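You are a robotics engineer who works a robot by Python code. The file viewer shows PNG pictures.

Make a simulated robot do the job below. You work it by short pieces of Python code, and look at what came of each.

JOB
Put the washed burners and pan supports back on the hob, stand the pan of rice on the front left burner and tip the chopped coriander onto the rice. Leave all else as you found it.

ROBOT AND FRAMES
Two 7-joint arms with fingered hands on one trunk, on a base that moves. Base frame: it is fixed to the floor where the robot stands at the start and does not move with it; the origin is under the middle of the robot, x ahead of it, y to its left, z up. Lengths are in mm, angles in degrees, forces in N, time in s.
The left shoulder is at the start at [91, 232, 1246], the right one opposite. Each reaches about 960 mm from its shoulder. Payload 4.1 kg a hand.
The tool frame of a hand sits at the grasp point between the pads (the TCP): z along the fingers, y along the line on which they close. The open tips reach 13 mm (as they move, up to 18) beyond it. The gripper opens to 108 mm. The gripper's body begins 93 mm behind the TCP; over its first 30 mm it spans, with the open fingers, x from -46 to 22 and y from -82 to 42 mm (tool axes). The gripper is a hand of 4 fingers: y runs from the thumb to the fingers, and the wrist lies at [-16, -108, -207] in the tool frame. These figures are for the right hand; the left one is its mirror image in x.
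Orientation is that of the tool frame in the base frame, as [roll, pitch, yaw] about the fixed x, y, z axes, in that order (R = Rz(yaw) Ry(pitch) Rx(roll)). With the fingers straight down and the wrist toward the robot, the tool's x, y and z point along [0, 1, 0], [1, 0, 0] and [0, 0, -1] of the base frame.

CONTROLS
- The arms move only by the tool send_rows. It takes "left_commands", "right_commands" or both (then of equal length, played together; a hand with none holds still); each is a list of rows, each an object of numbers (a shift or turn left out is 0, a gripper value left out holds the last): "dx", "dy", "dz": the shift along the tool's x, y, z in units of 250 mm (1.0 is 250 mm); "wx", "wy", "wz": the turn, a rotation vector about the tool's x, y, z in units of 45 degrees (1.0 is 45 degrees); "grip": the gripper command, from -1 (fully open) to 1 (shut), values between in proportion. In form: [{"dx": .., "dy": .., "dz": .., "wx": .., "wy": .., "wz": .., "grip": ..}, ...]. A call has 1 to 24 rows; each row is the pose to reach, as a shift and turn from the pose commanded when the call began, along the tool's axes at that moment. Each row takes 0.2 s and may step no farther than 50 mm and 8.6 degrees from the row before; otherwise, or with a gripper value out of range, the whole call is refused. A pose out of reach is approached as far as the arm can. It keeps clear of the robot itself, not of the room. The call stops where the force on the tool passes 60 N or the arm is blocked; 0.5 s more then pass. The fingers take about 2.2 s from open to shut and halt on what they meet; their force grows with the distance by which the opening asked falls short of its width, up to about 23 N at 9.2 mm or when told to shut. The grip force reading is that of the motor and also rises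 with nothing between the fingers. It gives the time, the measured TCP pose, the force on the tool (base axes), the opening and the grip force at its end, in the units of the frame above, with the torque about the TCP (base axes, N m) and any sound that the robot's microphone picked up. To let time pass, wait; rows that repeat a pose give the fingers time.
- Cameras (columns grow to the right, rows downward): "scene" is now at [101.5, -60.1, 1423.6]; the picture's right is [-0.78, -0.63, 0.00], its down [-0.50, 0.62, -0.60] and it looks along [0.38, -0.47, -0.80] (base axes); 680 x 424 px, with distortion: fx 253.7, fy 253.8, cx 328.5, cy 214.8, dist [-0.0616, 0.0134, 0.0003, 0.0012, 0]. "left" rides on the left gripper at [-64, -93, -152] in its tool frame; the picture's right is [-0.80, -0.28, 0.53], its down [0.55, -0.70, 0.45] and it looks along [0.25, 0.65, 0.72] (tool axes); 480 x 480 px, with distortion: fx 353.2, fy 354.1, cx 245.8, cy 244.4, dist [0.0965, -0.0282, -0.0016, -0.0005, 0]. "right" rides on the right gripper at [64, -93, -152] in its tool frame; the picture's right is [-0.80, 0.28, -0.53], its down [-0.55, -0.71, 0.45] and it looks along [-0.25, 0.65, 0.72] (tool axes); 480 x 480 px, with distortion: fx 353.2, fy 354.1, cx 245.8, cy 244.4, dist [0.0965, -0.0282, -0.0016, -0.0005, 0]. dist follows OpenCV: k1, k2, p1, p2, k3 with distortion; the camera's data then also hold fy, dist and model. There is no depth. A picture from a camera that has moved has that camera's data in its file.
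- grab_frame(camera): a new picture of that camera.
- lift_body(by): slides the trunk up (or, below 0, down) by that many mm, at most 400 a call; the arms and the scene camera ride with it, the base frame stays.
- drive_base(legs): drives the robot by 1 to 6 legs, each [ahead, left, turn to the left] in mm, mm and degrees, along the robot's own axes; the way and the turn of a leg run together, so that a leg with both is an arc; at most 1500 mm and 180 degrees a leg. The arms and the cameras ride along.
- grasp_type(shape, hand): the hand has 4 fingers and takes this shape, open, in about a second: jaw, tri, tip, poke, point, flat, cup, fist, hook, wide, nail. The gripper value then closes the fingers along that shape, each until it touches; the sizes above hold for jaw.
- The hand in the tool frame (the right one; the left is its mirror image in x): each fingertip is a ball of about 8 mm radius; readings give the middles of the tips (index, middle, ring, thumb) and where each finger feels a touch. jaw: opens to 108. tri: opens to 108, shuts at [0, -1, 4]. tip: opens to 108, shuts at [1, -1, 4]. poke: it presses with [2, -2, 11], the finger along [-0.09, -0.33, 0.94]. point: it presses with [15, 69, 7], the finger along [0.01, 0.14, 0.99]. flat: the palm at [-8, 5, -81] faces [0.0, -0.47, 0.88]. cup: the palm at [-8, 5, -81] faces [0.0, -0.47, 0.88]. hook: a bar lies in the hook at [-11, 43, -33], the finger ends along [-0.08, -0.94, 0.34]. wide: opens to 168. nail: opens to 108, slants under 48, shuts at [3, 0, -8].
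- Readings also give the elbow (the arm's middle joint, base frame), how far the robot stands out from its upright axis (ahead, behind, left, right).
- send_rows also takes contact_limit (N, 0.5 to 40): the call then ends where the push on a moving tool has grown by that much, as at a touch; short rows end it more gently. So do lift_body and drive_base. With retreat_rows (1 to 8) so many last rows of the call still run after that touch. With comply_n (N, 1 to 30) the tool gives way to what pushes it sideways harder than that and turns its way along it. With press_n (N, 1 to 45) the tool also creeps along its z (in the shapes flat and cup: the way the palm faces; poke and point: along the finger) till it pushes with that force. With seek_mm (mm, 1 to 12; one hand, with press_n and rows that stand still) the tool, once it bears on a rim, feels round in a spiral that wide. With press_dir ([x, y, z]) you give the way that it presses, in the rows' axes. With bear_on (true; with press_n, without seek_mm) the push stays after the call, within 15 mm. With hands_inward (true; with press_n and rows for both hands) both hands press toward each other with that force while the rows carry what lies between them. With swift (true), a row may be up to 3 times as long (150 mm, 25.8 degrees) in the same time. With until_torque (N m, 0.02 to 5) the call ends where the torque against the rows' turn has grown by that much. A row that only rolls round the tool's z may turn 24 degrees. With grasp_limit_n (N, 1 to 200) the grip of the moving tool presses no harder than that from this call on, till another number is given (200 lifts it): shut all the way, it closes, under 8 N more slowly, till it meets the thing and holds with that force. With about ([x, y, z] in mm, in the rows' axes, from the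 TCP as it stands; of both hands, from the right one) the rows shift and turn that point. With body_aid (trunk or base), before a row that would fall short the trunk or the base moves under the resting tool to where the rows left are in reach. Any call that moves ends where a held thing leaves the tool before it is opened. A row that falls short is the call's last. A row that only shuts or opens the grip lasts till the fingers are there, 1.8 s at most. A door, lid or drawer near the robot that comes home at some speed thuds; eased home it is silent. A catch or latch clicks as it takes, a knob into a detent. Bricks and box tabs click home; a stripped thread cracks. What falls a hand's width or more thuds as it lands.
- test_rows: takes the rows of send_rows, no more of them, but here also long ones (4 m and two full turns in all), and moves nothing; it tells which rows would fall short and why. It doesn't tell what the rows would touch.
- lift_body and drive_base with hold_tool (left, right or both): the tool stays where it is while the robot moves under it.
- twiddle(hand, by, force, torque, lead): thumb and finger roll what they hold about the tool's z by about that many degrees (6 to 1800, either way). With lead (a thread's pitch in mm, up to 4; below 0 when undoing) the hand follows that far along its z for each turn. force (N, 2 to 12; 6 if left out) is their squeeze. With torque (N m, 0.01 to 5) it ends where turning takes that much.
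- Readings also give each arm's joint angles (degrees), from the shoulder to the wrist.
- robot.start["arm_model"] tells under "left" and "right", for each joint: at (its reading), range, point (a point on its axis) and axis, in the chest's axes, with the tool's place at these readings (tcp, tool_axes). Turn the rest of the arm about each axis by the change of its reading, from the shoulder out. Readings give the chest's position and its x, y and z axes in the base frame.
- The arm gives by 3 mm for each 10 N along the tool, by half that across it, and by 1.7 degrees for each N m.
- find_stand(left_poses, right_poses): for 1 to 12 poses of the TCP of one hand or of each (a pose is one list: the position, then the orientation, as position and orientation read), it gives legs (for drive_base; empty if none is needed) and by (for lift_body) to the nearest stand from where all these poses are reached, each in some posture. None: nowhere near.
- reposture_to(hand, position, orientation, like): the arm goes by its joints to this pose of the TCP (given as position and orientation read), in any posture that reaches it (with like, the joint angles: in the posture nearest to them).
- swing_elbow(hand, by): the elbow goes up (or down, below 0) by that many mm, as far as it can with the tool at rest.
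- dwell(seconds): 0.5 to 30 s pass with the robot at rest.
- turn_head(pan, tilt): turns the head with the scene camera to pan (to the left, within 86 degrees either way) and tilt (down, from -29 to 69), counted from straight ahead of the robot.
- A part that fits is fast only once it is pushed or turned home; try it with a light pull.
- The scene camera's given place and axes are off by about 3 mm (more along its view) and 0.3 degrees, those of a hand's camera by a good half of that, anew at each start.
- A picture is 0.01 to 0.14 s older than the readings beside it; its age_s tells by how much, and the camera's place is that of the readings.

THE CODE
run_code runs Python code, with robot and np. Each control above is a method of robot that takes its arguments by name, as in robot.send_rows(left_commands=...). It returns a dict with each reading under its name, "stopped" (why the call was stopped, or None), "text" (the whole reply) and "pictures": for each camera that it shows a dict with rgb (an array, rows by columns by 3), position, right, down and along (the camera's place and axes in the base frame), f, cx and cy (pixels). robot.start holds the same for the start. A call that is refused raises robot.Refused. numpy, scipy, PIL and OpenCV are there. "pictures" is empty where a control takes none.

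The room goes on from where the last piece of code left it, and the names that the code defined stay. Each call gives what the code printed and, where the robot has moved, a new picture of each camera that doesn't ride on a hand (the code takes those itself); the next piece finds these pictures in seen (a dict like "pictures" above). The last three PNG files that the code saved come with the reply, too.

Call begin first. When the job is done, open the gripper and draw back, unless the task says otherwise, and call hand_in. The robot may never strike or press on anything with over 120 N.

Request:
begin()

```text
The code runs in /workdir/runs/start0.
time_s: 0.0
left_position: [569.7, -35.8, 1044.0]
left_orientation: [-180.0, -0.1, 90.1]
left_contact_force: [0.0, 0.8, -0.4]
left_wrist_torque: [-0.02, 0.0, -0.02]
left_grip_width: 107.5
left_grip_force: 0.1
left_shape: jaw
left_fingertips: [[-8.7, 60.7, 4.8], [11.0, 62.9, 3.4], [27.1, 61.7, -0.3], [6.5, -62.1, 1.7]]
left_joint angles: [101.0, 36.3, -84.1, 104.1, -114.2, 79.2, -86.5]
left_elbow: [454.8, 298.8, 1345.4]
right_position: [498.6, -454.3, 1111.1]
right_orientation: [-179.8, -0.2, 90.0]
right_contact_force: [-0.3, 0.6, -0.1]
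right_wrist_torque: [0.01, 0.0, -0.02]
right_grip_width: 107.8
right_grip_force: 0.1
right_shape: jaw
right_fingertips: [[9.0, 60.7, 3.8], [-10.0, 62.0, 4.7], [-27.5, 62.2, 0.0], [-7.0, -60.4, 2.5]]
right_joint angles: [-5.1, 146.7, -27.2, 131.3, 49.6, -3.4, 87.4]
right_elbow: [120.5, -461.7, 1530.5]
trunk travel left (down, up): [-728.0, 212.0]
robot x, y, heading: [-3.7, 2.1, 0.1]
stands out: [651.0, 289.0, 361.0, 545.0]
chest position: [3.7, -1.7, 1221.4]
chest axes: [[1.0, 0.0, -0.0035], [0.0, 1.0, 0.0015], [0.0035, -0.0015, 1.0]]
head pan, tilt: [-51.2, 52.8]
at 0 s; pictures: scene
```

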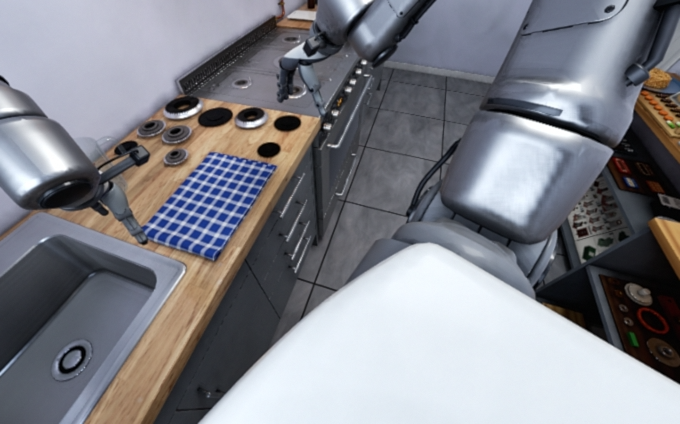

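```python
from PIL import Image
import cv2, json
print(robot.start.keys())
print(robot.start['arm_model'])
p=robot.start['pictures']['scene']
print({k:v for k,v in p.items() if k!='rgb'})
def save(p,name,s=2):
    im=Image.fromarray(p['rgb']); im=im.resize((int(im.width*s),int(im.height*s)),Image.LANCZOS); im.save(name)
save(p,'s0.png')
for c in ['left','right']:
    r=robot.grab_frame(camera=c)
    print(r.keys())
    q=r['pictures'][c]
    print({k:v for k,v in q.items() if k!='rgb'})
    save(q,c+'.png',1.5)
```

```text
dict_keys(['stopped', 'text', 'time_s', 'left_position', 'left_orientation', 'left_contact_force', 'left_wrist_torque', 'left_grip_width', 'left_grip_force', 'left_shape', 'left_fingertips', 'left_joint angles', 'left_elbow', 'right_position', 'right_orientation', 'right_contact_force', 'right_wrist_torque', 'right_grip_width', 'right_grip_force', 'right_shape', 'right_fingertips', 'right_joint angles', 'right_elbow', 'trunk travel left (down, up)', 'robot x, y, heading', 'stands out', 'chest position', 'chest axes', 'head pan, tilt', 'pictures', 'arm_model'])
{'left': {'at': [101.01, 36.33, -84.15, 104.08, -114.21, 79.24, -86.51], 'range': [[-66.0, 170.0], [-23.0, 147.0], [-147.0, 147.0], [2.0, 144.0], [-164.0, 164.0], [-115.0, 115.0], [-172.0, 172.0]], 'point': [[65.8, 167.5, 0.3], [87.0, 233.5, 25.0], [193.4, 263.4, 56.2], [451.2, 303.4, 125.4], [488.9, 200.4, 113.5], [452.1, -15.9, 33.0], [485.5, -16.0, -10.8]], 'axis': [[0.001, -0.9558, -0.294], [-0.1942, -0.2886, 0.9375], [-0.9264, -0.2604, -0.272], [0.2261, 0.1932, -0.9548], [-0.0666, 0.9809, 0.1827], [0.7936, -0.0589, 0.6055], [-0.6065, 0.001, 0.7951]], 'slides': [False, False, False, False, False, False, False], 'tcp': [561.6, -32.4, -173.3], 'tool_axes': [[-0.001, 1.0, -0.002], [1.0, 0.001,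 0.0059], [0.0059, -0.002, -1.0]]}, 'right': {'at': [-5.11, 146.66, -27.2, 131.28, 49.65, -3.39, 87.35], 'range': [[-66.0, 170.0], [-23.0, 147.0], [-147.0, 147.0], [2.0, 144.0], [-164.0, 164.0], [-115.0, 115.0], [-172.0, 172.0]], 'point': [[65.8, -163.8, 0.8], [63.8, -237.3, 1.0], [70.0, -300.4, 96.8], [111.4, -460.4, 310.2], [194.6, -475.7, 239.5], [382.8, -465.7, 101.2], [416.1, -465.8, 57.4]], 'axis': [[-0.001, -0.9549, 0.297], [-0.9963, 0.0264, 0.0816], [0.0537, -0.549, 0.8341], [0.5149, 0.7309, 0.448], [0.6075, 0.0576, -0.7922], [0.7943, -0.0451, 0.6058], [0.6064, -0.0015, -0.7952]], 'slides': [False, False, False, False, False, False, False], 'tcp': [492.2, -449.9, -105.2], 'tool_axes': [[0.0, 1.0, -0.0019], [1.0, 0.0, 0.0057], [0.0057, -0.0019, -1.0]]}}
{'position': array([ 101.5,  -60.1, 1423.6]), 'right': array([-0.7796, -0.6263,  0.0017]), 'down': array([-0.5011,  0.6221, -0.6016]), 'along': array([ 0.3757, -0.4699, -0.7988]), 'f': 253.7, 'cx': 328.5, 'cy': 214.8, 'fy': 253.8, 'dist': array([-0.0616,  0.0134,  0.0003,  0.0012,  0.    ]), 'model': 'radial', 'age_s': 0.017}
dict_keys(['stopped', 'text', 'taken', 'pictures'])
{'position': array([ 476. , -100.1, 1195.4]), 'right': array([-0.283 , -0.7976, -0.5326]), 'down': array([-0.7073,  0.5486, -0.4458]), 'along': array([ 0.6477,  0.2505, -0.7194]), 'f': 353.2, 'cx': 245.8, 'cy': 244.4, 'fy': 354.1, 'dist': array([ 0.0965, -0.0282, -0.0016, -0.0005,  0.    ]), 'model': 'radial', 'age_s': 0.045}
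dict_keys(['stopped', 'text', 'taken', 'pictures'])
{'position': array([ 409.6, -390.1, 1262.3]), 'right': array([ 0.2831, -0.7977,  0.5324]), 'down': array([-0.7055, -0.5492, -0.4478]), 'along': array([ 0.6496, -0.2488, -0.7183]), 'f': 353.2, 'cx': 245.8, 'cy': 244.4, 'fy': 354.1, 'dist': array([ 0.0965, -0.0282, -0.0016, -0.0005,  0.    ]), 'model': 'radial', 'age_s': 0.037}
at 0 s; pictures: s0.png, left.png, right.png
```

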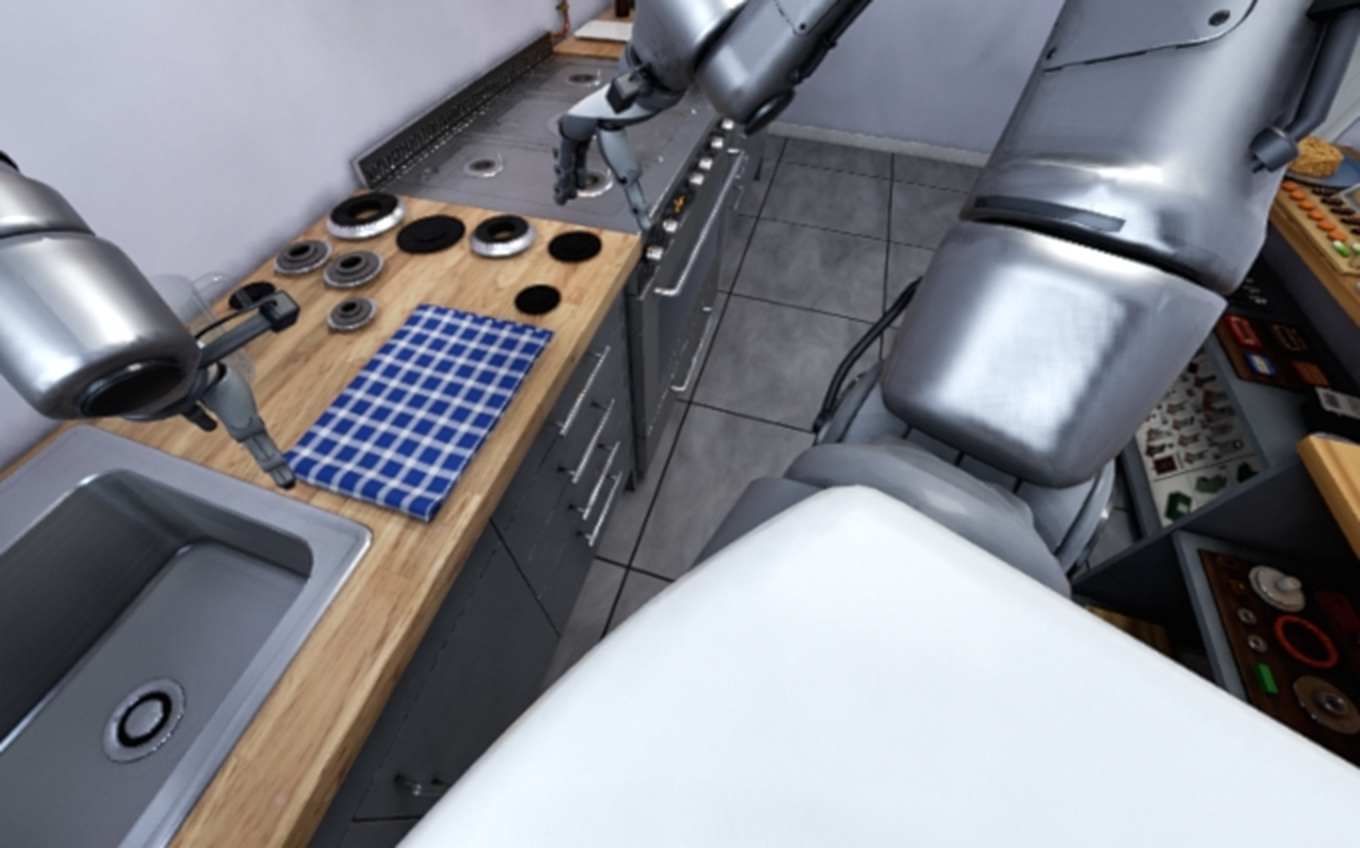

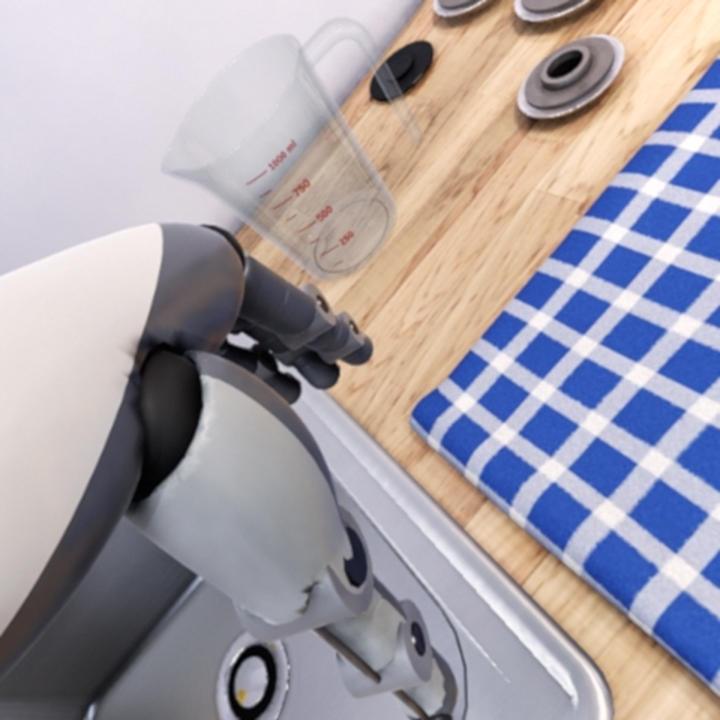

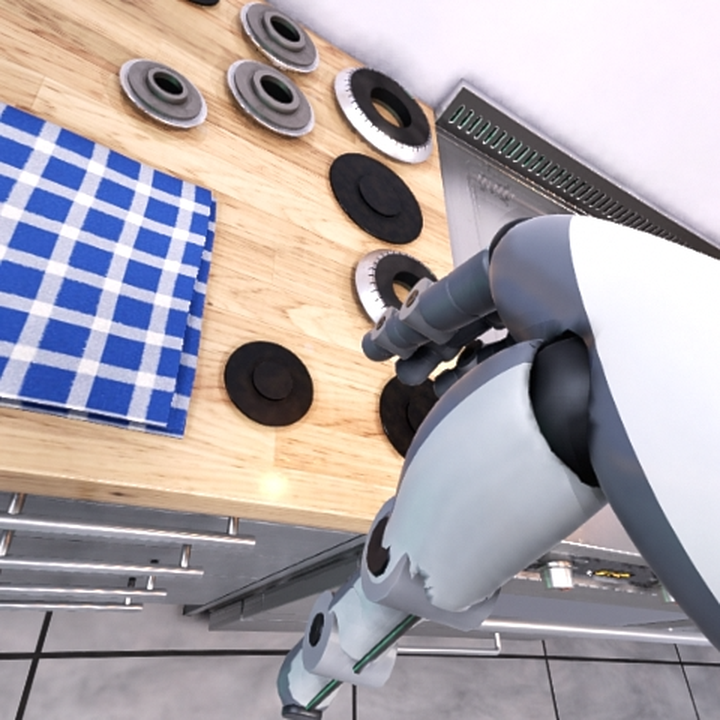

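```python
pics={}
for i,(pan,tilt) in enumerate([(55,35),(0,40),(-84,25)]):
    r=robot.turn_head(pan=pan,tilt=tilt)
    q=r['pictures'].get('scene') or robot.grab_frame(camera='scene')['pictures']['scene']
    pics[i]=q
    save(q,f'h{i}.png')
print(r['text'])
```

```text
time_s: 5.9
left_position: [569.6, -35.6, 1044.2]
left_orientation: [-180.0, -0.1, 90.1]
left_contact_force: [-0.9, 1.1, -0.4]
left_wrist_torque: [0.02, 0.03, 0.01]
left_grip_width: 107.5
left_grip_force: 0.1
left_shape: jaw
left_fingertips: [[-8.7, 60.7, 4.8], [11.0, 62.9, 3.4], [27.1, 61.7, -0.3], [6.5, -62.1, 1.7]]
left_joint angles: [101.0, 36.3, -84.1, 104.0, -114.1, 79.3, -86.6]
left_elbow: [454.8, 298.8, 1345.4]
right_position: [498.8, -453.9, 1110.8]
right_orientation: [-179.8, -0.2, 90.0]
right_contact_force: [-0.3, -0.7, -0.2]
right_wrist_torque: [0.01, -0.02, 0.05]
right_grip_width: 107.8
right_grip_force: 0.0
right_shape: jaw
right_fingertips: [[9.0, 60.7, 3.8], [-10.0, 62.0, 4.7], [-27.5, 62.2, 0.0], [-7.0, -60.4, 2.5]]
right_joint angles: [-5.3, 146.7, -27.1, 131.3, 49.7, -3.3, 87.4]
right_elbow: [115.6, -462.9, 1531.3]
trunk travel left (down, up): [-728.0, 212.0]
robot x, y, heading: [-3.7, 2.1, 0.1]
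stands out: [651.0, 289.0, 361.0, 545.0]
chest position: [3.7, -1.7, 1221.4]
chest axes: [[1.0, 0.0, -0.0035], [0.0, 1.0, 0.0015], [0.0035, -0.0015, 1.0]]
head pan, tilt: [-83.9, 25.0]
at 6 s; pictures: scene, h0.png, h1.png, h2.png
```

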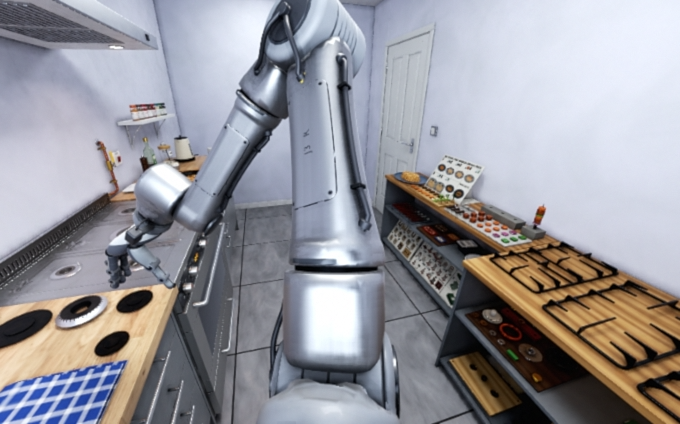

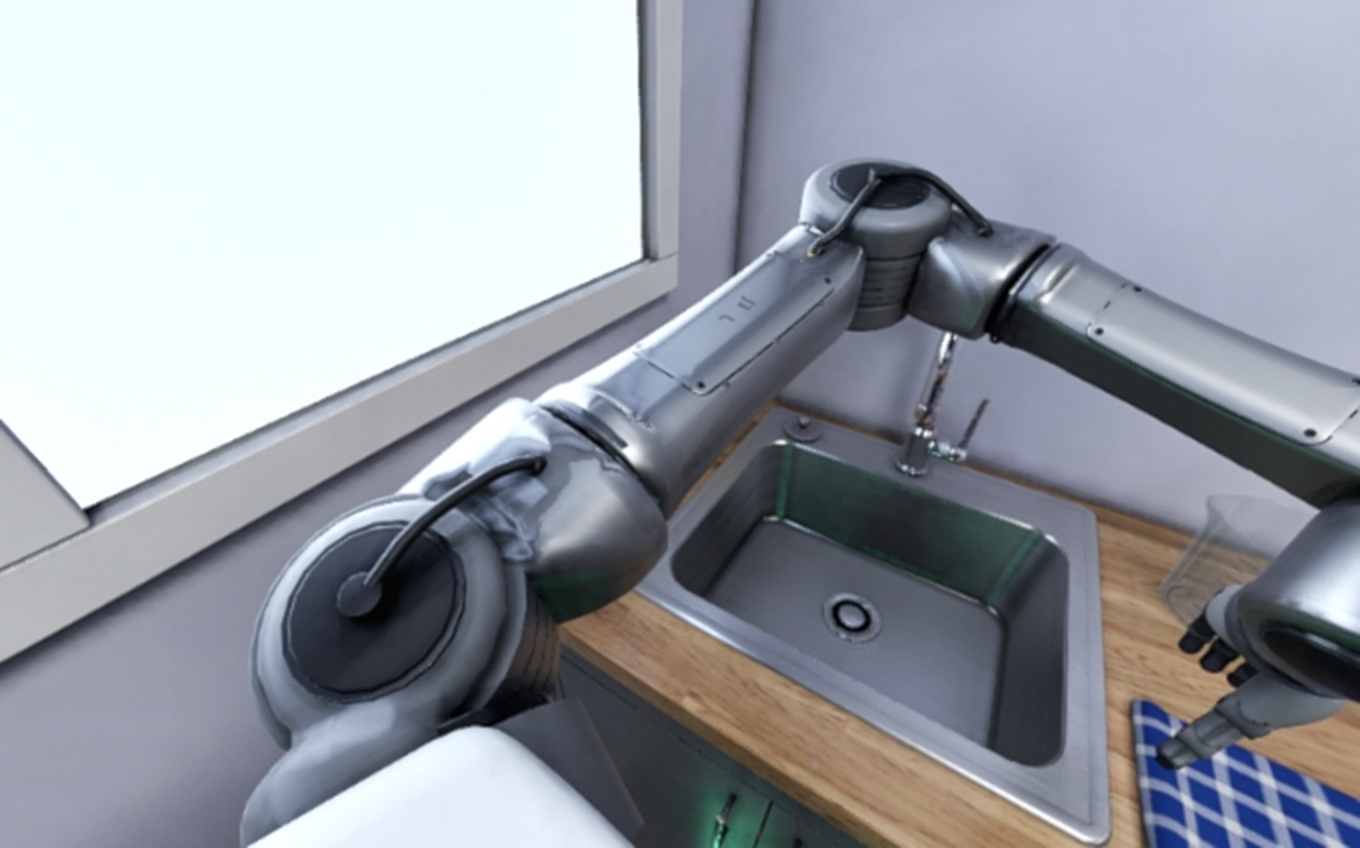

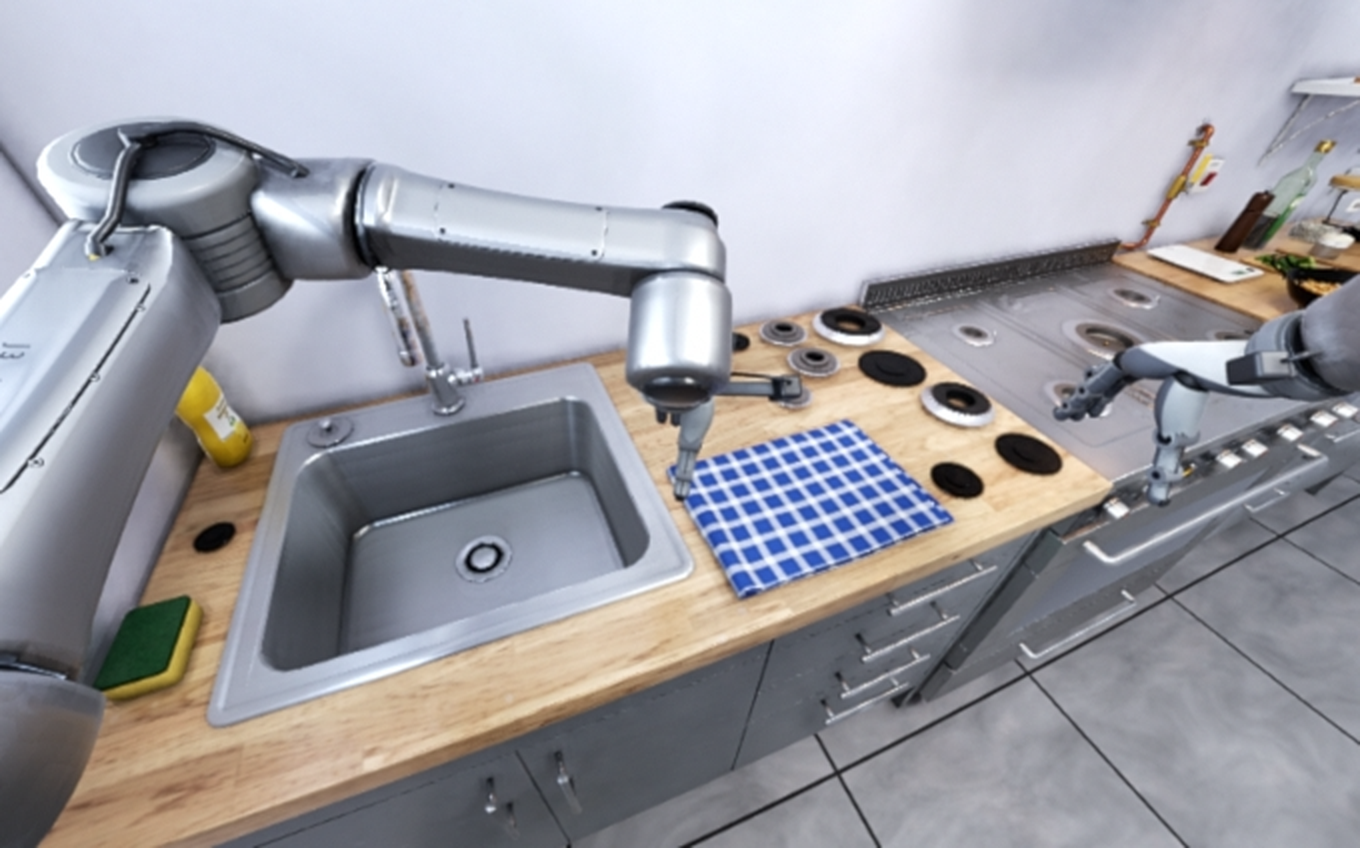

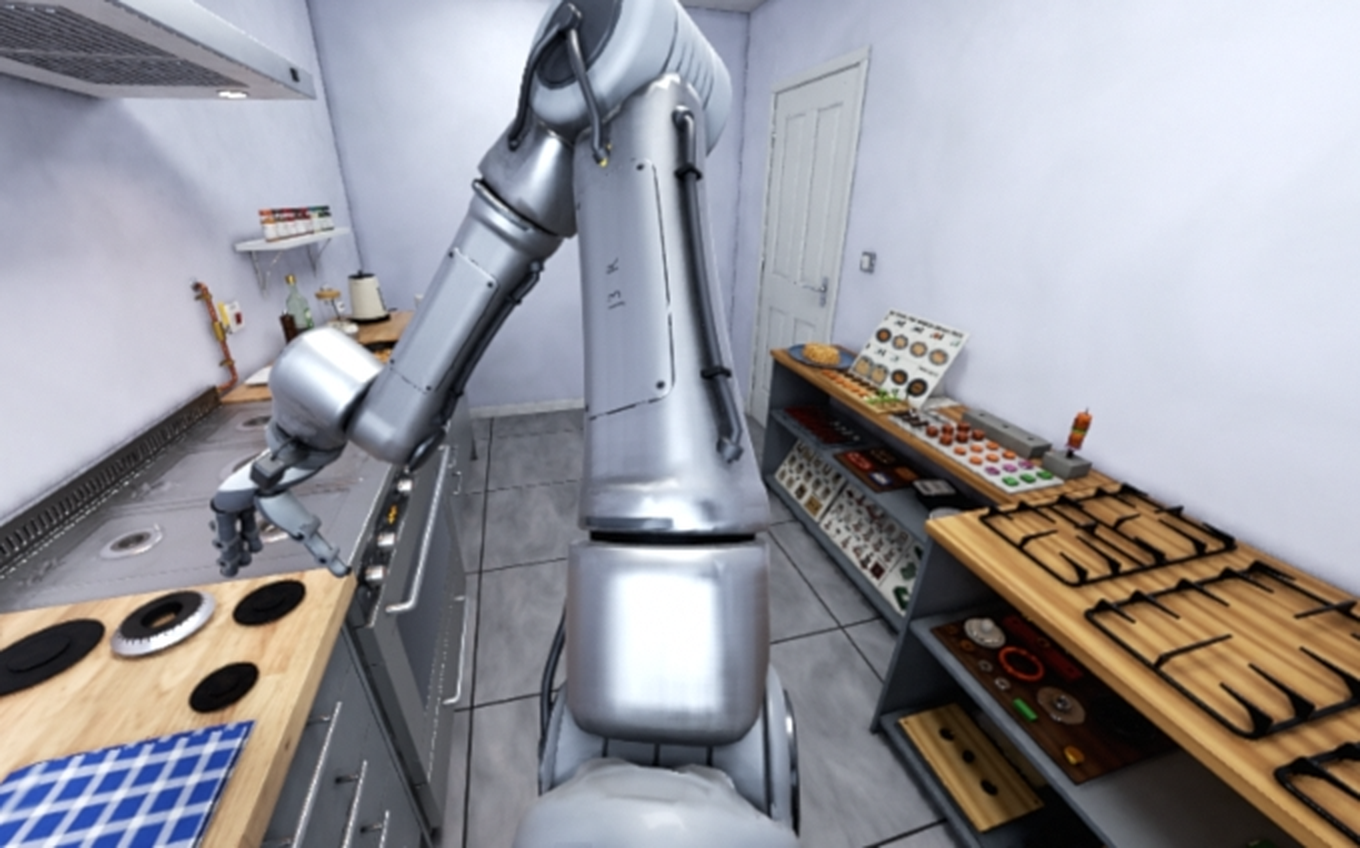

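```python
from scipy.spatial.transform import Rotation as Rot
np.set_printoptions(precision=1,suppress=True,linewidth=160)
def Kd(p):
    K=np.array([[p['f'],0,p['cx']],[0,p.get('fy',p['f']),p['cy']],[0,0,1.]]); return K,np.array(p['dist'],float)
def Rc(p):
    return np.stack([p['right'],p['down'],p['along']],1)
def ray(p,u,v):
    K,d=Kd(p)
    x=cv2.undistortPointsIter(np.array([[[u,v]]],float),K,d,None,None,(cv2.TERM_CRITERIA_COUNT|cv2.TERM_CRITERIA_EPS,100,1e-9))[0,0]
    r=Rc(p)@np.array([x[0],x[1],1.]); return np.array(p['position'],float),r/np.linalg.norm(r)
def onz(p,u,v,z):
    o,r=ray(p,u,v); return o+r*(z-o[2])/r[2]
def proj(p,P):
    P=np.atleast_2d(np.array(P,float)); K,d=Kd(p)
    c=(P-p['position'])@Rc(p)
    uv,_=cv2.projectPoints(c,np.zeros(3),np.zeros(3),K,d); return uv[:,0,:]
def tri(obs):
    A=np.zeros((3,3));b=np.zeros(3);rs=[]
    for p,u,v in obs:
        o,r=ray(p,u,v);M=np.eye(3)-np.outer(r,r);A+=M;b+=M@o;rs.append((o,M))
    X=np.linalg.solve(A,b); return X,[round(float(np.linalg.norm(M@(X-o))),1) for o,M in rs]
def grab(c): return robot.grab_frame(camera=c)['pictures'][c]
s0=robot.start['pictures']['scene']; L0=grab('left'); R0=grab('right')
print(tri([(s0,537/2,299/2),(pics[1],956/2,479/2),(R0,268/1.5,383/1.5),(pics[2],223/2,686/2)]))
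print(tri([(s0,430/2,234/2),(pics[1],891/2,367/2),(R0,376/1.5,198/1.5)]))
print(tri([(s0,351/2,313/2),(L0,568/1.5,72/1.5),(R0,165/1.5,88/1.5)]))
print(tri([(s0,430/2,520/2),(pics[1],742/2,598/2)]))
```

```text
(array([ 645.2, -437.8,  919.5]), [1.1, 2.5, 1.3, 3.0])
(array([ 934.5, -442. ,  921. ]), [1.6, 2.6, 1.4])
(array([ 844. , -232.6,  926.4]), [2.4, 0.6, 2.6])
(array([ 466.5, -101.7,  905.2]), [0.0, 0.0])
at 6 s; pictures: none, as the robot has not moved
```

```python
Z=905
for n,(u,v) in dict(e1=(110,840),e2=(600,672),e3=(1110,488),hobBL=(866,308),hobBR=(1112,262),capL=(214,537),bL=(975,335),fL=(1068,395),mid=(1105,338),bR=(1135,297),fR=(1230,338),pan=(1320,290),wall=(600,355),wall2=(250,425)).items():
    print(n,onz(pics[1],u/2,v/2,Z))
for n,(u,v) in dict(t1=(926,522),t2=(1340,848),t3=(1120,480),t4=(1360,590),hobFL=(356,570),hobFR=(405,390)).items():
    print(n,onz(pics[2],u/2,v/2,Z), onz(pics[2],u/2,v/2,800))
for n,(u,v) in dict(tleg=(872,731),shelf=(762,480),wallfloor=(470,418),wallfloor2=(580,408),cookerfoot=(438,835)).items():
    print(n,onz(pics[2],u/2,v/2,0))
print('window wall', )
```

```text
e1 [222.7 476.3 905. ]
e2 [378.6  59.1 905. ]
e3 [ 639.3 -677.5  905. ]
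hobBL [1212.9 -487.   905. ]
hobBR [ 1527.6 -1320.1   905. ]
capL [549.7 603.5 905. ]
bL [1091.6 -688.8  905. ]
fL [ 873.5 -760.6  905. ]
mid [1085.9 -983.8  905. ]
bR [ 1296.2 -1214.4   905. ]
fR [ 1092.8 -1286.3   905. ]
pan [ 1354.9 -1779.1   905. ]
wall [1005.6  112.4  905. ]
wall2 [789.  702.6 905. ]
t1 [-362.3 -927.4  905. ] [ -442.4 -1083.7   800. ]
t2 [-567.4 -407.5  905. ] [-686.  -466.3  800. ]
t3 [ -866.9 -1134.1   905. ] [-1041.7 -1329.2   800. ]
t4 [-1011.7  -799.2   905. ] [-1213.6  -931.5   800. ]
hobFL [ 627.4 -680.2  905. ] [ 732.9 -790.1  800. ]
hobFR [ 1013.1 -1484.2   905. ] [ 1190.9 -1745.    800. ]
tleg [ -487.4 -1126.3     0. ]
shelf [ -267.7 -2601.7     0. ]
wallfloor [ 1747.9 -3242.8     0. ]
wallfloor2 [ 1002.6 -3512.1    -0. ]
cookerfoot [ 690.  -712.2    0. ]
window wall
at 6 s; pictures: none, as the robot has not moved
```

```python
import time
TH=19.85
RK=Rot.from_euler('z',TH,degrees=True).as_matrix()   # kitchen -> base
def toK(P): return np.array(P,float)@RK
def toB(P): return np.array(P,float)@RK.T
def pK(p):
    q=dict(p)
    for k in ['position','right','down','along']: q[k]=toK(p[k])
    return q
def grab(c): return pK(robot.grab_frame(camera=c)['pictures'][c])
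S={}
def upd(r):
    for k,v in r.items():
        if k not in('pictures',): S[k]=v
    return r
upd(r)
def pose(h):
    return toK(S[h+'_position']), RK.T@Rot.from_euler('xyz',S[h+'_orientation'],degrees=True).as_matrix()
def basepose():
    x,y,hd=S['robot x, y, heading']; P=toK([x,y,0]); return np.array([P[0],P[1],hd-TH])
def Rz(a): return Rot.from_euler('z',a,degrees=True).as_matrix()
def Ry(a): return Rot.from_euler('y',a,degrees=True).as_matrix()
def Rx(a): return Rot.from_euler('x',a,degrees=True).as_matrix()
RD=np.array([[0,1,0],[1,0,0],[0,0,-1.]])
def down(yaw=0,pitch=0,roll=0):
    # pitch>0: fingers lean forward (toward tool y); roll about the heading axis
    return Rz(yaw)@Rx(roll)@Ry(-pitch)@RD
def st(h=None):
    for hh in ([h] if h else ['left','right']):
        P,R=pose(hh)
        print(hh,'P',P,'z',np.round(R[:,2],2).tolist(),'y',np.round(R[:,1],2).tolist(),'F',toK(S[hh+'_contact_force']),'w',S[hh+'_grip_width'],'gf',S[hh+'_grip_force'],'q',np.round(S[hh+'_joint angles']).astype(int).tolist(),'elb',np.round(toK(S[hh+'_elbow'])).astype(int).tolist())
    if not h: print('base',basepose(),'chest z',S['chest position'][2],'out',S['stands out'],'t',S['time_s'])
def row(P0,R0,P,R,g=None):
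    d=R0.T@(P-P0)/250; w=Rot.from_matrix(R0.T@R).as_rotvec(degrees=True)/45
    o=dict(dx=float(d[0]),dy=float(d[1]),dz=float(d[2]),wx=float(w[0]),wy=float(w[1]),wz=float(w[2]))
    if g is not None:o['grip']=float(g)
    return o
def interp(P0,R0,P1,R1,step=40,astep=7,n=None):
    rv=Rot.from_matrix(R0.T@R1).as_rotvec()
    if n is None: n=max(1,int(np.ceil(np.linalg.norm(P1-P0)/step)),int(np.ceil(np.degrees(np.linalg.norm(rv))/astep)))
    return [(P0+(P1-P0)*k/n, R0@Rot.from_rotvec(rv*k/n).as_matrix()) for k in range(1,n+1)]
def extra(r):
    ks=[k for k in r if k not in KN]
    for k in ks: print('   >',k,':',r[k])
    if r.get('stopped'): print('   STOPPED:',r['stopped'])
KN=set(robot.start.keys())
def follow(h,path,g=None,**kw):
    r=None
    for i in range(0,len(path),24):
        P0,R0=pose(h)
        rows=[row(P0,R0,P,R,g) for P,R in path[i:i+24]]
        r=upd(robot.send_rows(**{h+'_commands':rows},**kw)); extra(r)
        if r['stopped']: break
    return r
def move(h,P=None,R=None,step=40,astep=7,g=None,**kw):
    P0,R0=pose(h)
    P=P0 if P is None else np.array(P,float); R=R0 if R is None else R
    r=follow(h,interp(P0,R0,P,R,step,astep),g,**kw)
    P1,R1=pose(h)
    e=np.linalg.norm(P1-P); ea=np.degrees(Rot.from_matrix(R1.T@R).magnitude())
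    if (e>4 or ea>2) and not r['stopped']: print('   off by',P1-P,round(ea,1))
    return r
def test(h,P,R):
    P0,R0=pose(h)
    path=interp(P0,R0,np.array(P,float),R,60,12)
    r=robot.test_rows(**{h+'_commands':[row(P0,R0,a,b) for a,b in path[:24]]}); return r['text']
def eul(R): return Rot.from_matrix(RK@R).as_euler('xyz',degrees=True).tolist()
def repost(h,P,R,like=None):
    kw={} if like is None else dict(like=list(map(float,like)))
    r=upd(robot.reposture_to(hand=h,position=toB(P).tolist(),orientation=eul(R),**kw)); extra(r); return r
def drive(*legs,**kw):
    r=upd(robot.drive_base(legs=[list(map(float,l)) for l in legs],**kw)); extra(r); return r
def goto(u,v,hd=0,**kw):
    b=basepose(); dh=(hd-b[2]+180)%360-180
    d=Rz(-b[2])@np.array([u-b[0],v-b[1],0])
    legs=[]
    n=int(np.ceil(np.linalg.norm(d)/1400))
    if np.linalg.norm(d)>3: legs+= [[d[0]/n,d[1]/n,0]]*n
    if abs(dh)>0.5: legs.append([0,0,dh])
    if legs: return drive(*legs,**kw)
def head(pan,tilt):
    upd(robot.turn_head(pan=pan,tilt=tilt)); return grab('scene')
def lift(by,**kw):
    r=upd(robot.lift_body(by=float(by),**kw)); extra(r); return r
st()
print(test('right',[330,-480,1150],down(0)))
```

```text
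left P [ 523.7 -226.9 1044.2] z [0.0, 0.0, -1.0] y [0.94, -0.34, -0.0] F [-0.5  1.3 -0.4] w 107.5 gf 0.1 q [101, 36, -84, 104, -114, 79, -87] elb [529, 127, 1345]
right P [ 315.  -596.3 1110.8] z [-0.0, 0.0, -1.0] y [0.94, -0.34, -0.0] F [-0.5 -0.6 -0.2] w 107.8 gf 0.0 q [-5, 147, -27, 131, 50, -3, 87] elb [-48, -475, 1531]
base [ -2.8   3.2 -19.8] chest z 1221.4 out [651.0, 289.0, 361.0, 545.0] t 5.9
every row is in reach
right fingertips at the last pose, as now bent (base frame): [[527.0, -308.0, 1147.0], [535.0, -326.0, 1147.0], [541.0, -343.0, 1151.0], [418.0, -365.0, 1149.0]]
at 6 s; pictures: scene
```

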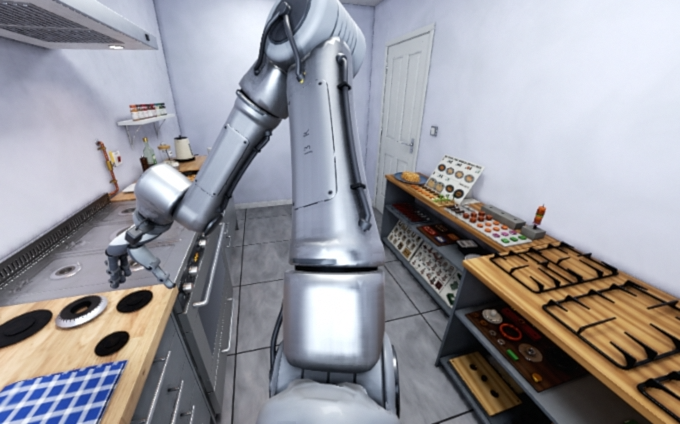

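```python
P,R=pose('left'); move('left',P+[-60,30,110])
drive([0,0,19.8]); st()
def camR(h,yaw=0,tilt=90):
    # tool orientation such that the hand camera looks along heading yaw, tilt degrees down; spin chosen near the natural hand
    a=np.array([-0.25 if h=='right' else 0.25,0.65,0.72]); a/=np.linalg.norm(a)
    want=Rz(yaw)@np.array([np.cos(np.radians(tilt)),0,-np.sin(np.radians(tilt))])
    R0=down(yaw); cur=R0@a
    ax=np.cross(cur,want); ang=np.arcsin(np.linalg.norm(ax))
    return Rot.from_rotvec(ax/np.linalg.norm(ax)*ang).as_matrix()@R0
CAM={'right':np.array([64,-93,-152.]),'left':np.array([-64,-93,-152.])}
q=head(25,42); save(q,'a.png')
```

```text
> left joints allow a turn about the tool's z of : [60.0, -320.0]
   off by [-3.   4.4  1.1] 0.1
left P [ 501.   -27.1 1153.5] z [-0.0, 0.0, -1.0] y [1.0, -0.0, -0.0] F [-0.4 -0.5  0.7] w 107.5 gf 0.0 q [111, 42, -77, 112, -102, 88, -85] elb [428, 315, 1416]
right P [ 499.3 -456.  1111.9] z [-0.0, 0.0, -1.0] y [1.0, -0.0, -0.0] F [-1.6  0.   0.5] w 107.8 gf 0.1 q [-5, 147, -27, 131, 50, -3, 87] elb [120, -463, 1533]
base [-1.9 -2.1 -0.4] chest z 1220.9 out [582.0, 289.0, 372.0, 545.0] t 9.3
at 12 s; pictures: scene, a.png
```

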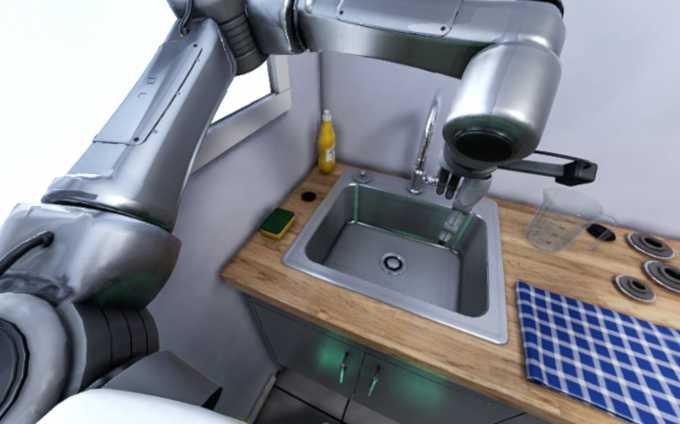

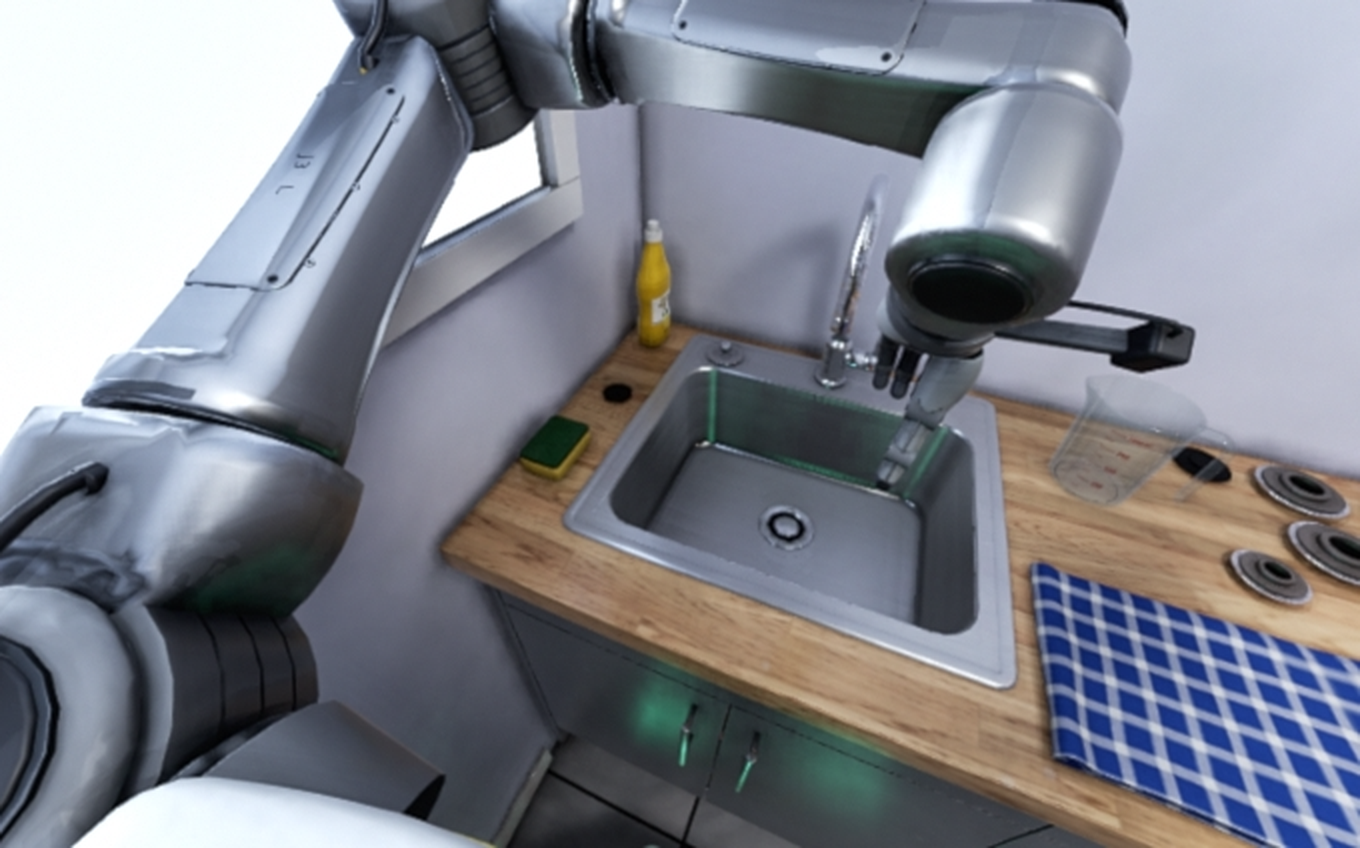

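```python
qa=q
print(onz(q,617/2,393/2,912), onz(q,442/2,548/2,910), onz(q,640/2,322/2,910),onz(q,556/2,440/2,935))
print(tri([(q,617/2,393/2),(pK(pics[1]),214/2,537/2)]))
goto(0,-600,0); st()
q=head(0,45); save(q,'a.png'); q1=q
```

```text
[714.2 378.1 912. ] [348.2 431.5 910. ] [943.1 447.9 910. ] [554.2 391.6 935. ]
(array([734.6, 390.2, 893.5]), [0.0, 0.0])
left P [ 506.2 -621.4 1154.7] z [-0.0, 0.0, -1.0] y [1.0, -0.0, -0.0] F [-0.7 -0.7  0.6] w 107.5 gf 0.0 q [111, 42, -77, 112, -102, 88, -85] elb [431, -278, 1414]
right P [  503.9 -1047.2  1112.4] z [-0.0, 0.0, -1.0] y [1.0, 0.0, -0.0] F [ 0.7 -1.2  0.8] w 107.8 gf 0.1 q [-5, 147, -27, 131, 50, -3, 87] elb [122, -1056, 1530]
base [   6.4 -597.1   -0.2] chest z 1221.0 out [582.0, 289.0, 375.0, 542.0] t 15.3
at 17 s; pictures: scene, a.png
```

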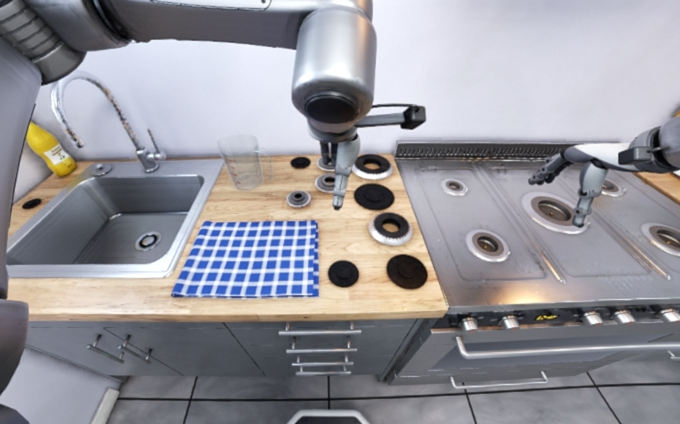

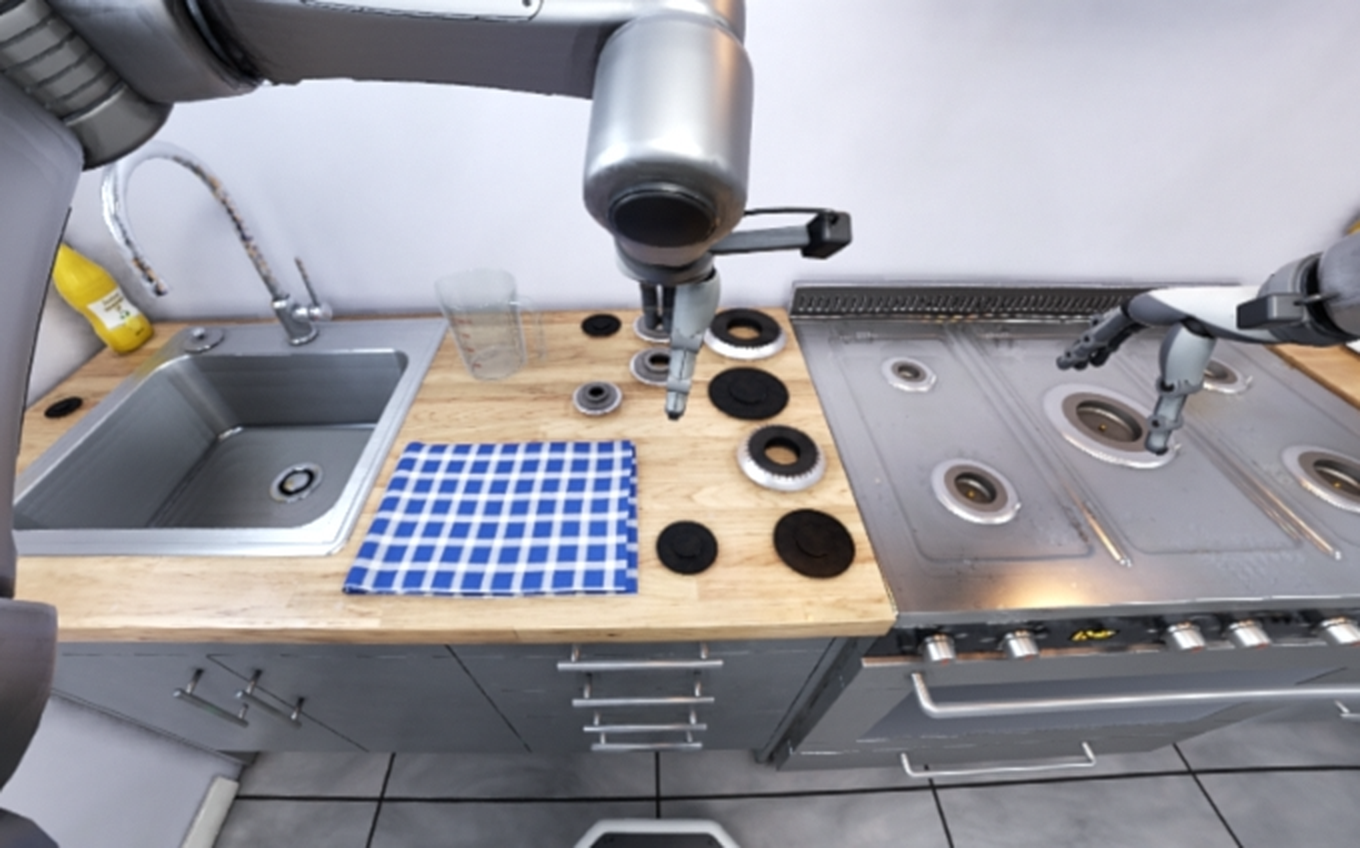

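```python
AM=robot.start['arm_model']
def fk(h,q):
    m=AM[h]; T=np.eye(4); pts=[]
    for i in range(7):
        a=np.array(m['axis'][i]); a=a/np.linalg.norm(a); p=np.array(m['point'][i])
        pts.append(T[:3,:3]@p+T[:3,3])
        Ri=Rot.from_rotvec(a*np.radians(q[i]-m['at'][i])).as_matrix()
        Ti=np.eye(4);Ti[:3,:3]=Ri;Ti[:3,3]=p-Ri@p; T=T@Ti
    P=T[:3,:3]@np.array(m['tcp'])+T[:3,3]; R=T[:3,:3]@np.array(m['tool_axes']).T
    return P,R,np.array(pts)
def chest():
    return toK(S['chest position']), RK.T@np.array(S['chest axes']).T
def fkK(h,q,ch=None):
    c,Rch=ch or chest(); P,R,pts=fk(h,q); return c+Rch@P,Rch@R,c+pts@Rch.T
for h in ['left','right']:
    P,R,pts=fkK(h,S[h+'_joint angles']); print(P,pose(h)[0],np.round(R,2).tolist()); print(pts)
parts=dict(capM1=(601,324),crM1=(655,325),crM2=(657,364),crS=(597,397),crW=(744,330),capW=(748,392),crL=(781,454),capL=(813,542),capM2=(687,546))
PP={k:onz(q1,u/2,v/2,918) for k,(u,v) in parts.items()}
seats=dict(BL=(908,374),FL=(975,489),C=(1105,423),BR=(1220,376),FR=(1335,477))
SS={k:onz(q1,u/2,v/2,912) for k,(u,v) in seats.items()}
print(PP);print(SS)
l=grab('left'); r_=grab('right'); save(l,'l.png'); save(r_,'r.png')
```

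```text
[ 501.3 -619.6 1156.6] [ 503.7 -622.6 1154.8] [[-0.0, 1.0, 0.0], [1.0, 0.0, 0.0], [0.0, 0.0, -1.0]]
[[  74.8 -429.3 1221.7]
 [  95.2 -364.4 1249.8]
 [ 192.9 -329.5 1299. ]
 [ 430.3 -278.1 1416.7]
 [ 454.1 -385.7 1421.4]
 [ 392.7 -603.6 1363.4]
 [ 425.9 -603.6 1319.4]]
[  500.1 -1047.   1114. ] [  502.1 -1049.   1111. ] [[0.0, 1.0, 0.0], [1.0, -0.0, 0.0], [0.0, 0.0, -1.0]]
[[   74.2  -760.6  1221.8]
 [   72.1  -834.1  1221.9]
 [   78.7  -897.1  1317.7]
 [  121.2 -1056.9  1531.1]
 [  204.  -1072.5  1460. ]
 [  391.6 -1063.2  1320.8]
 [  424.7 -1063.2  1276.9]]
{'capM1': array([ 925.7, -496.8,  918. ]), 'crM1': array([ 921.7, -595.1,  918. ]), 'crM2': array([ 806.9, -598.5,  918. ]), 'crS': array([ 725.3, -506.1,  918. ]), 'crW': array([ 905.5, -754.6,  918. ]), 'capW': array([ 736.1, -739.6,  918. ]), 'crL': array([ 606.4, -768.4,  918. ]), 'capL': array([ 466. , -782.3,  918. ]), 'capM2': array([ 461.8, -632.8,  918. ])}
{'BL': array([  788.6, -1013.6,   912. ]), 'FL': array([  547.7, -1019.2,   912. ]), 'C': array([  672.3, -1283.7,   912. ]), 'BR': array([  788. , -1571.2,   912. ]), 'FR': array([  562.9, -1553.9,   912. ])}
at 17 s; pictures: l.png, r.png
```

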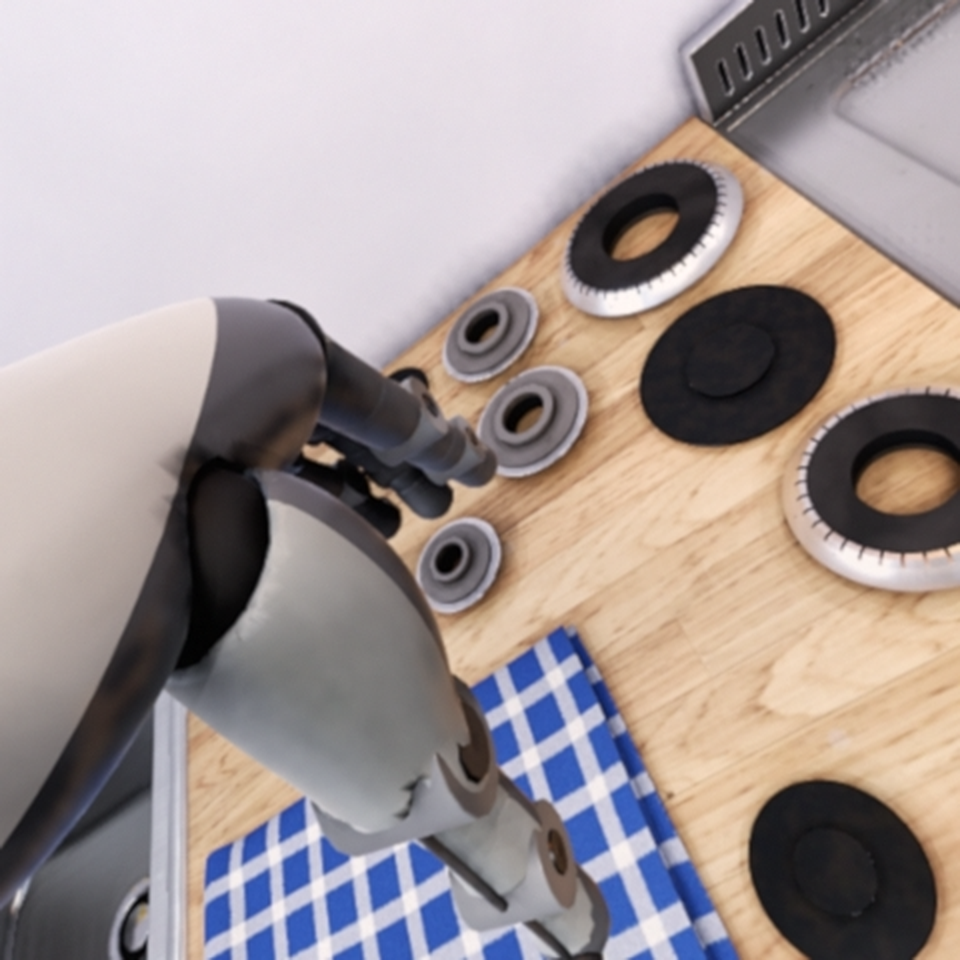

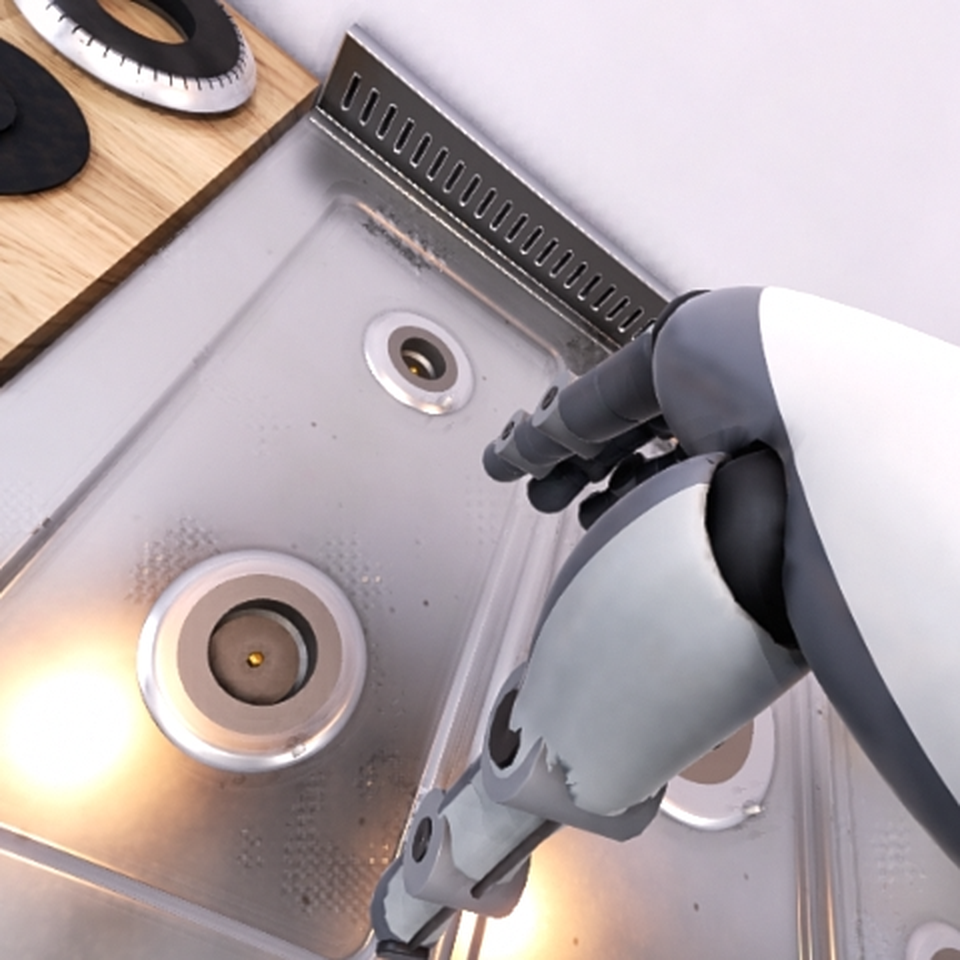

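```python
KN|={"left joints allow a turn about the tool's z of","right joints allow a turn about the tool's z of"}
CR={'right':np.array([[-0.80,0.28,-0.53],[-0.55,-0.71,0.45],[-0.25,0.65,0.72]]).T,'left':np.array([[-0.80,-0.28,0.53],[0.55,-0.70,0.45],[0.25,0.65,0.72]]).T}
def lookP(h,T,R,D=250,px=None):
    if px is None: px=(130,240) if h=='right' else (362,240)
    d=CR[h]@np.array([(px[0]-245.8)/353.2,(px[1]-244.4)/354.1,1]); d/=np.linalg.norm(d)
    return np.array(T,float)-R@(CAM[h]+D*d)
move('left',[400,-250,1150],down(-20)); 
Rr=down(20)
P=lookP('right',[470,-760,918],Rr,290); print(P)
move('right',P,Rr); st()
a1=grab('right'); save(a1,'a.png')
P=lookP('right',[650,-760,918],Rr,290); print(P)
move('right',P,Rr); st('right')
a2=grab('right'); save(a2,'b.png')
```

```text
[ 434.5 -846.6 1010.4]
left P [ 400.6 -249.7 1149.5] z [-0.0, -0.0, -1.0] y [0.94, -0.34, -0.0] F [-0.2 -0.6 -0.3] w 107.5 gf 0.0 q [91, 121, -81, 133, -76, 53, -167] elb [35, -1, 1358]
right P [ 436.5 -843.5 1011.1] z [0.0, -0.01, -1.0] y [0.94, 0.34, -0.0] F [-0.6  0.3 -0.4] w 107.8 gf 0.0 q [-34, 146, 0, 144, -8, -25, 134] elb [225, -1066, 1488]
base [   6.4 -596.8   -0.2] chest z 1222.3 out [515.0, 289.0, 676.0, 545.0] t 21.5
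[ 614.5 -846.6 1010.4]
right P [ 614.1 -849.1 1009.6] z [-0.01, 0.0, -1.0] y [0.94, 0.34, -0.0] F [0.3 0.8 0.3] w 107.8 gf 0.1 q [-61, 147, 38, 118, 45, -20, 86] elb [293, -1071, 1415]
at 23 s; pictures: scene, a.png, b.png
```

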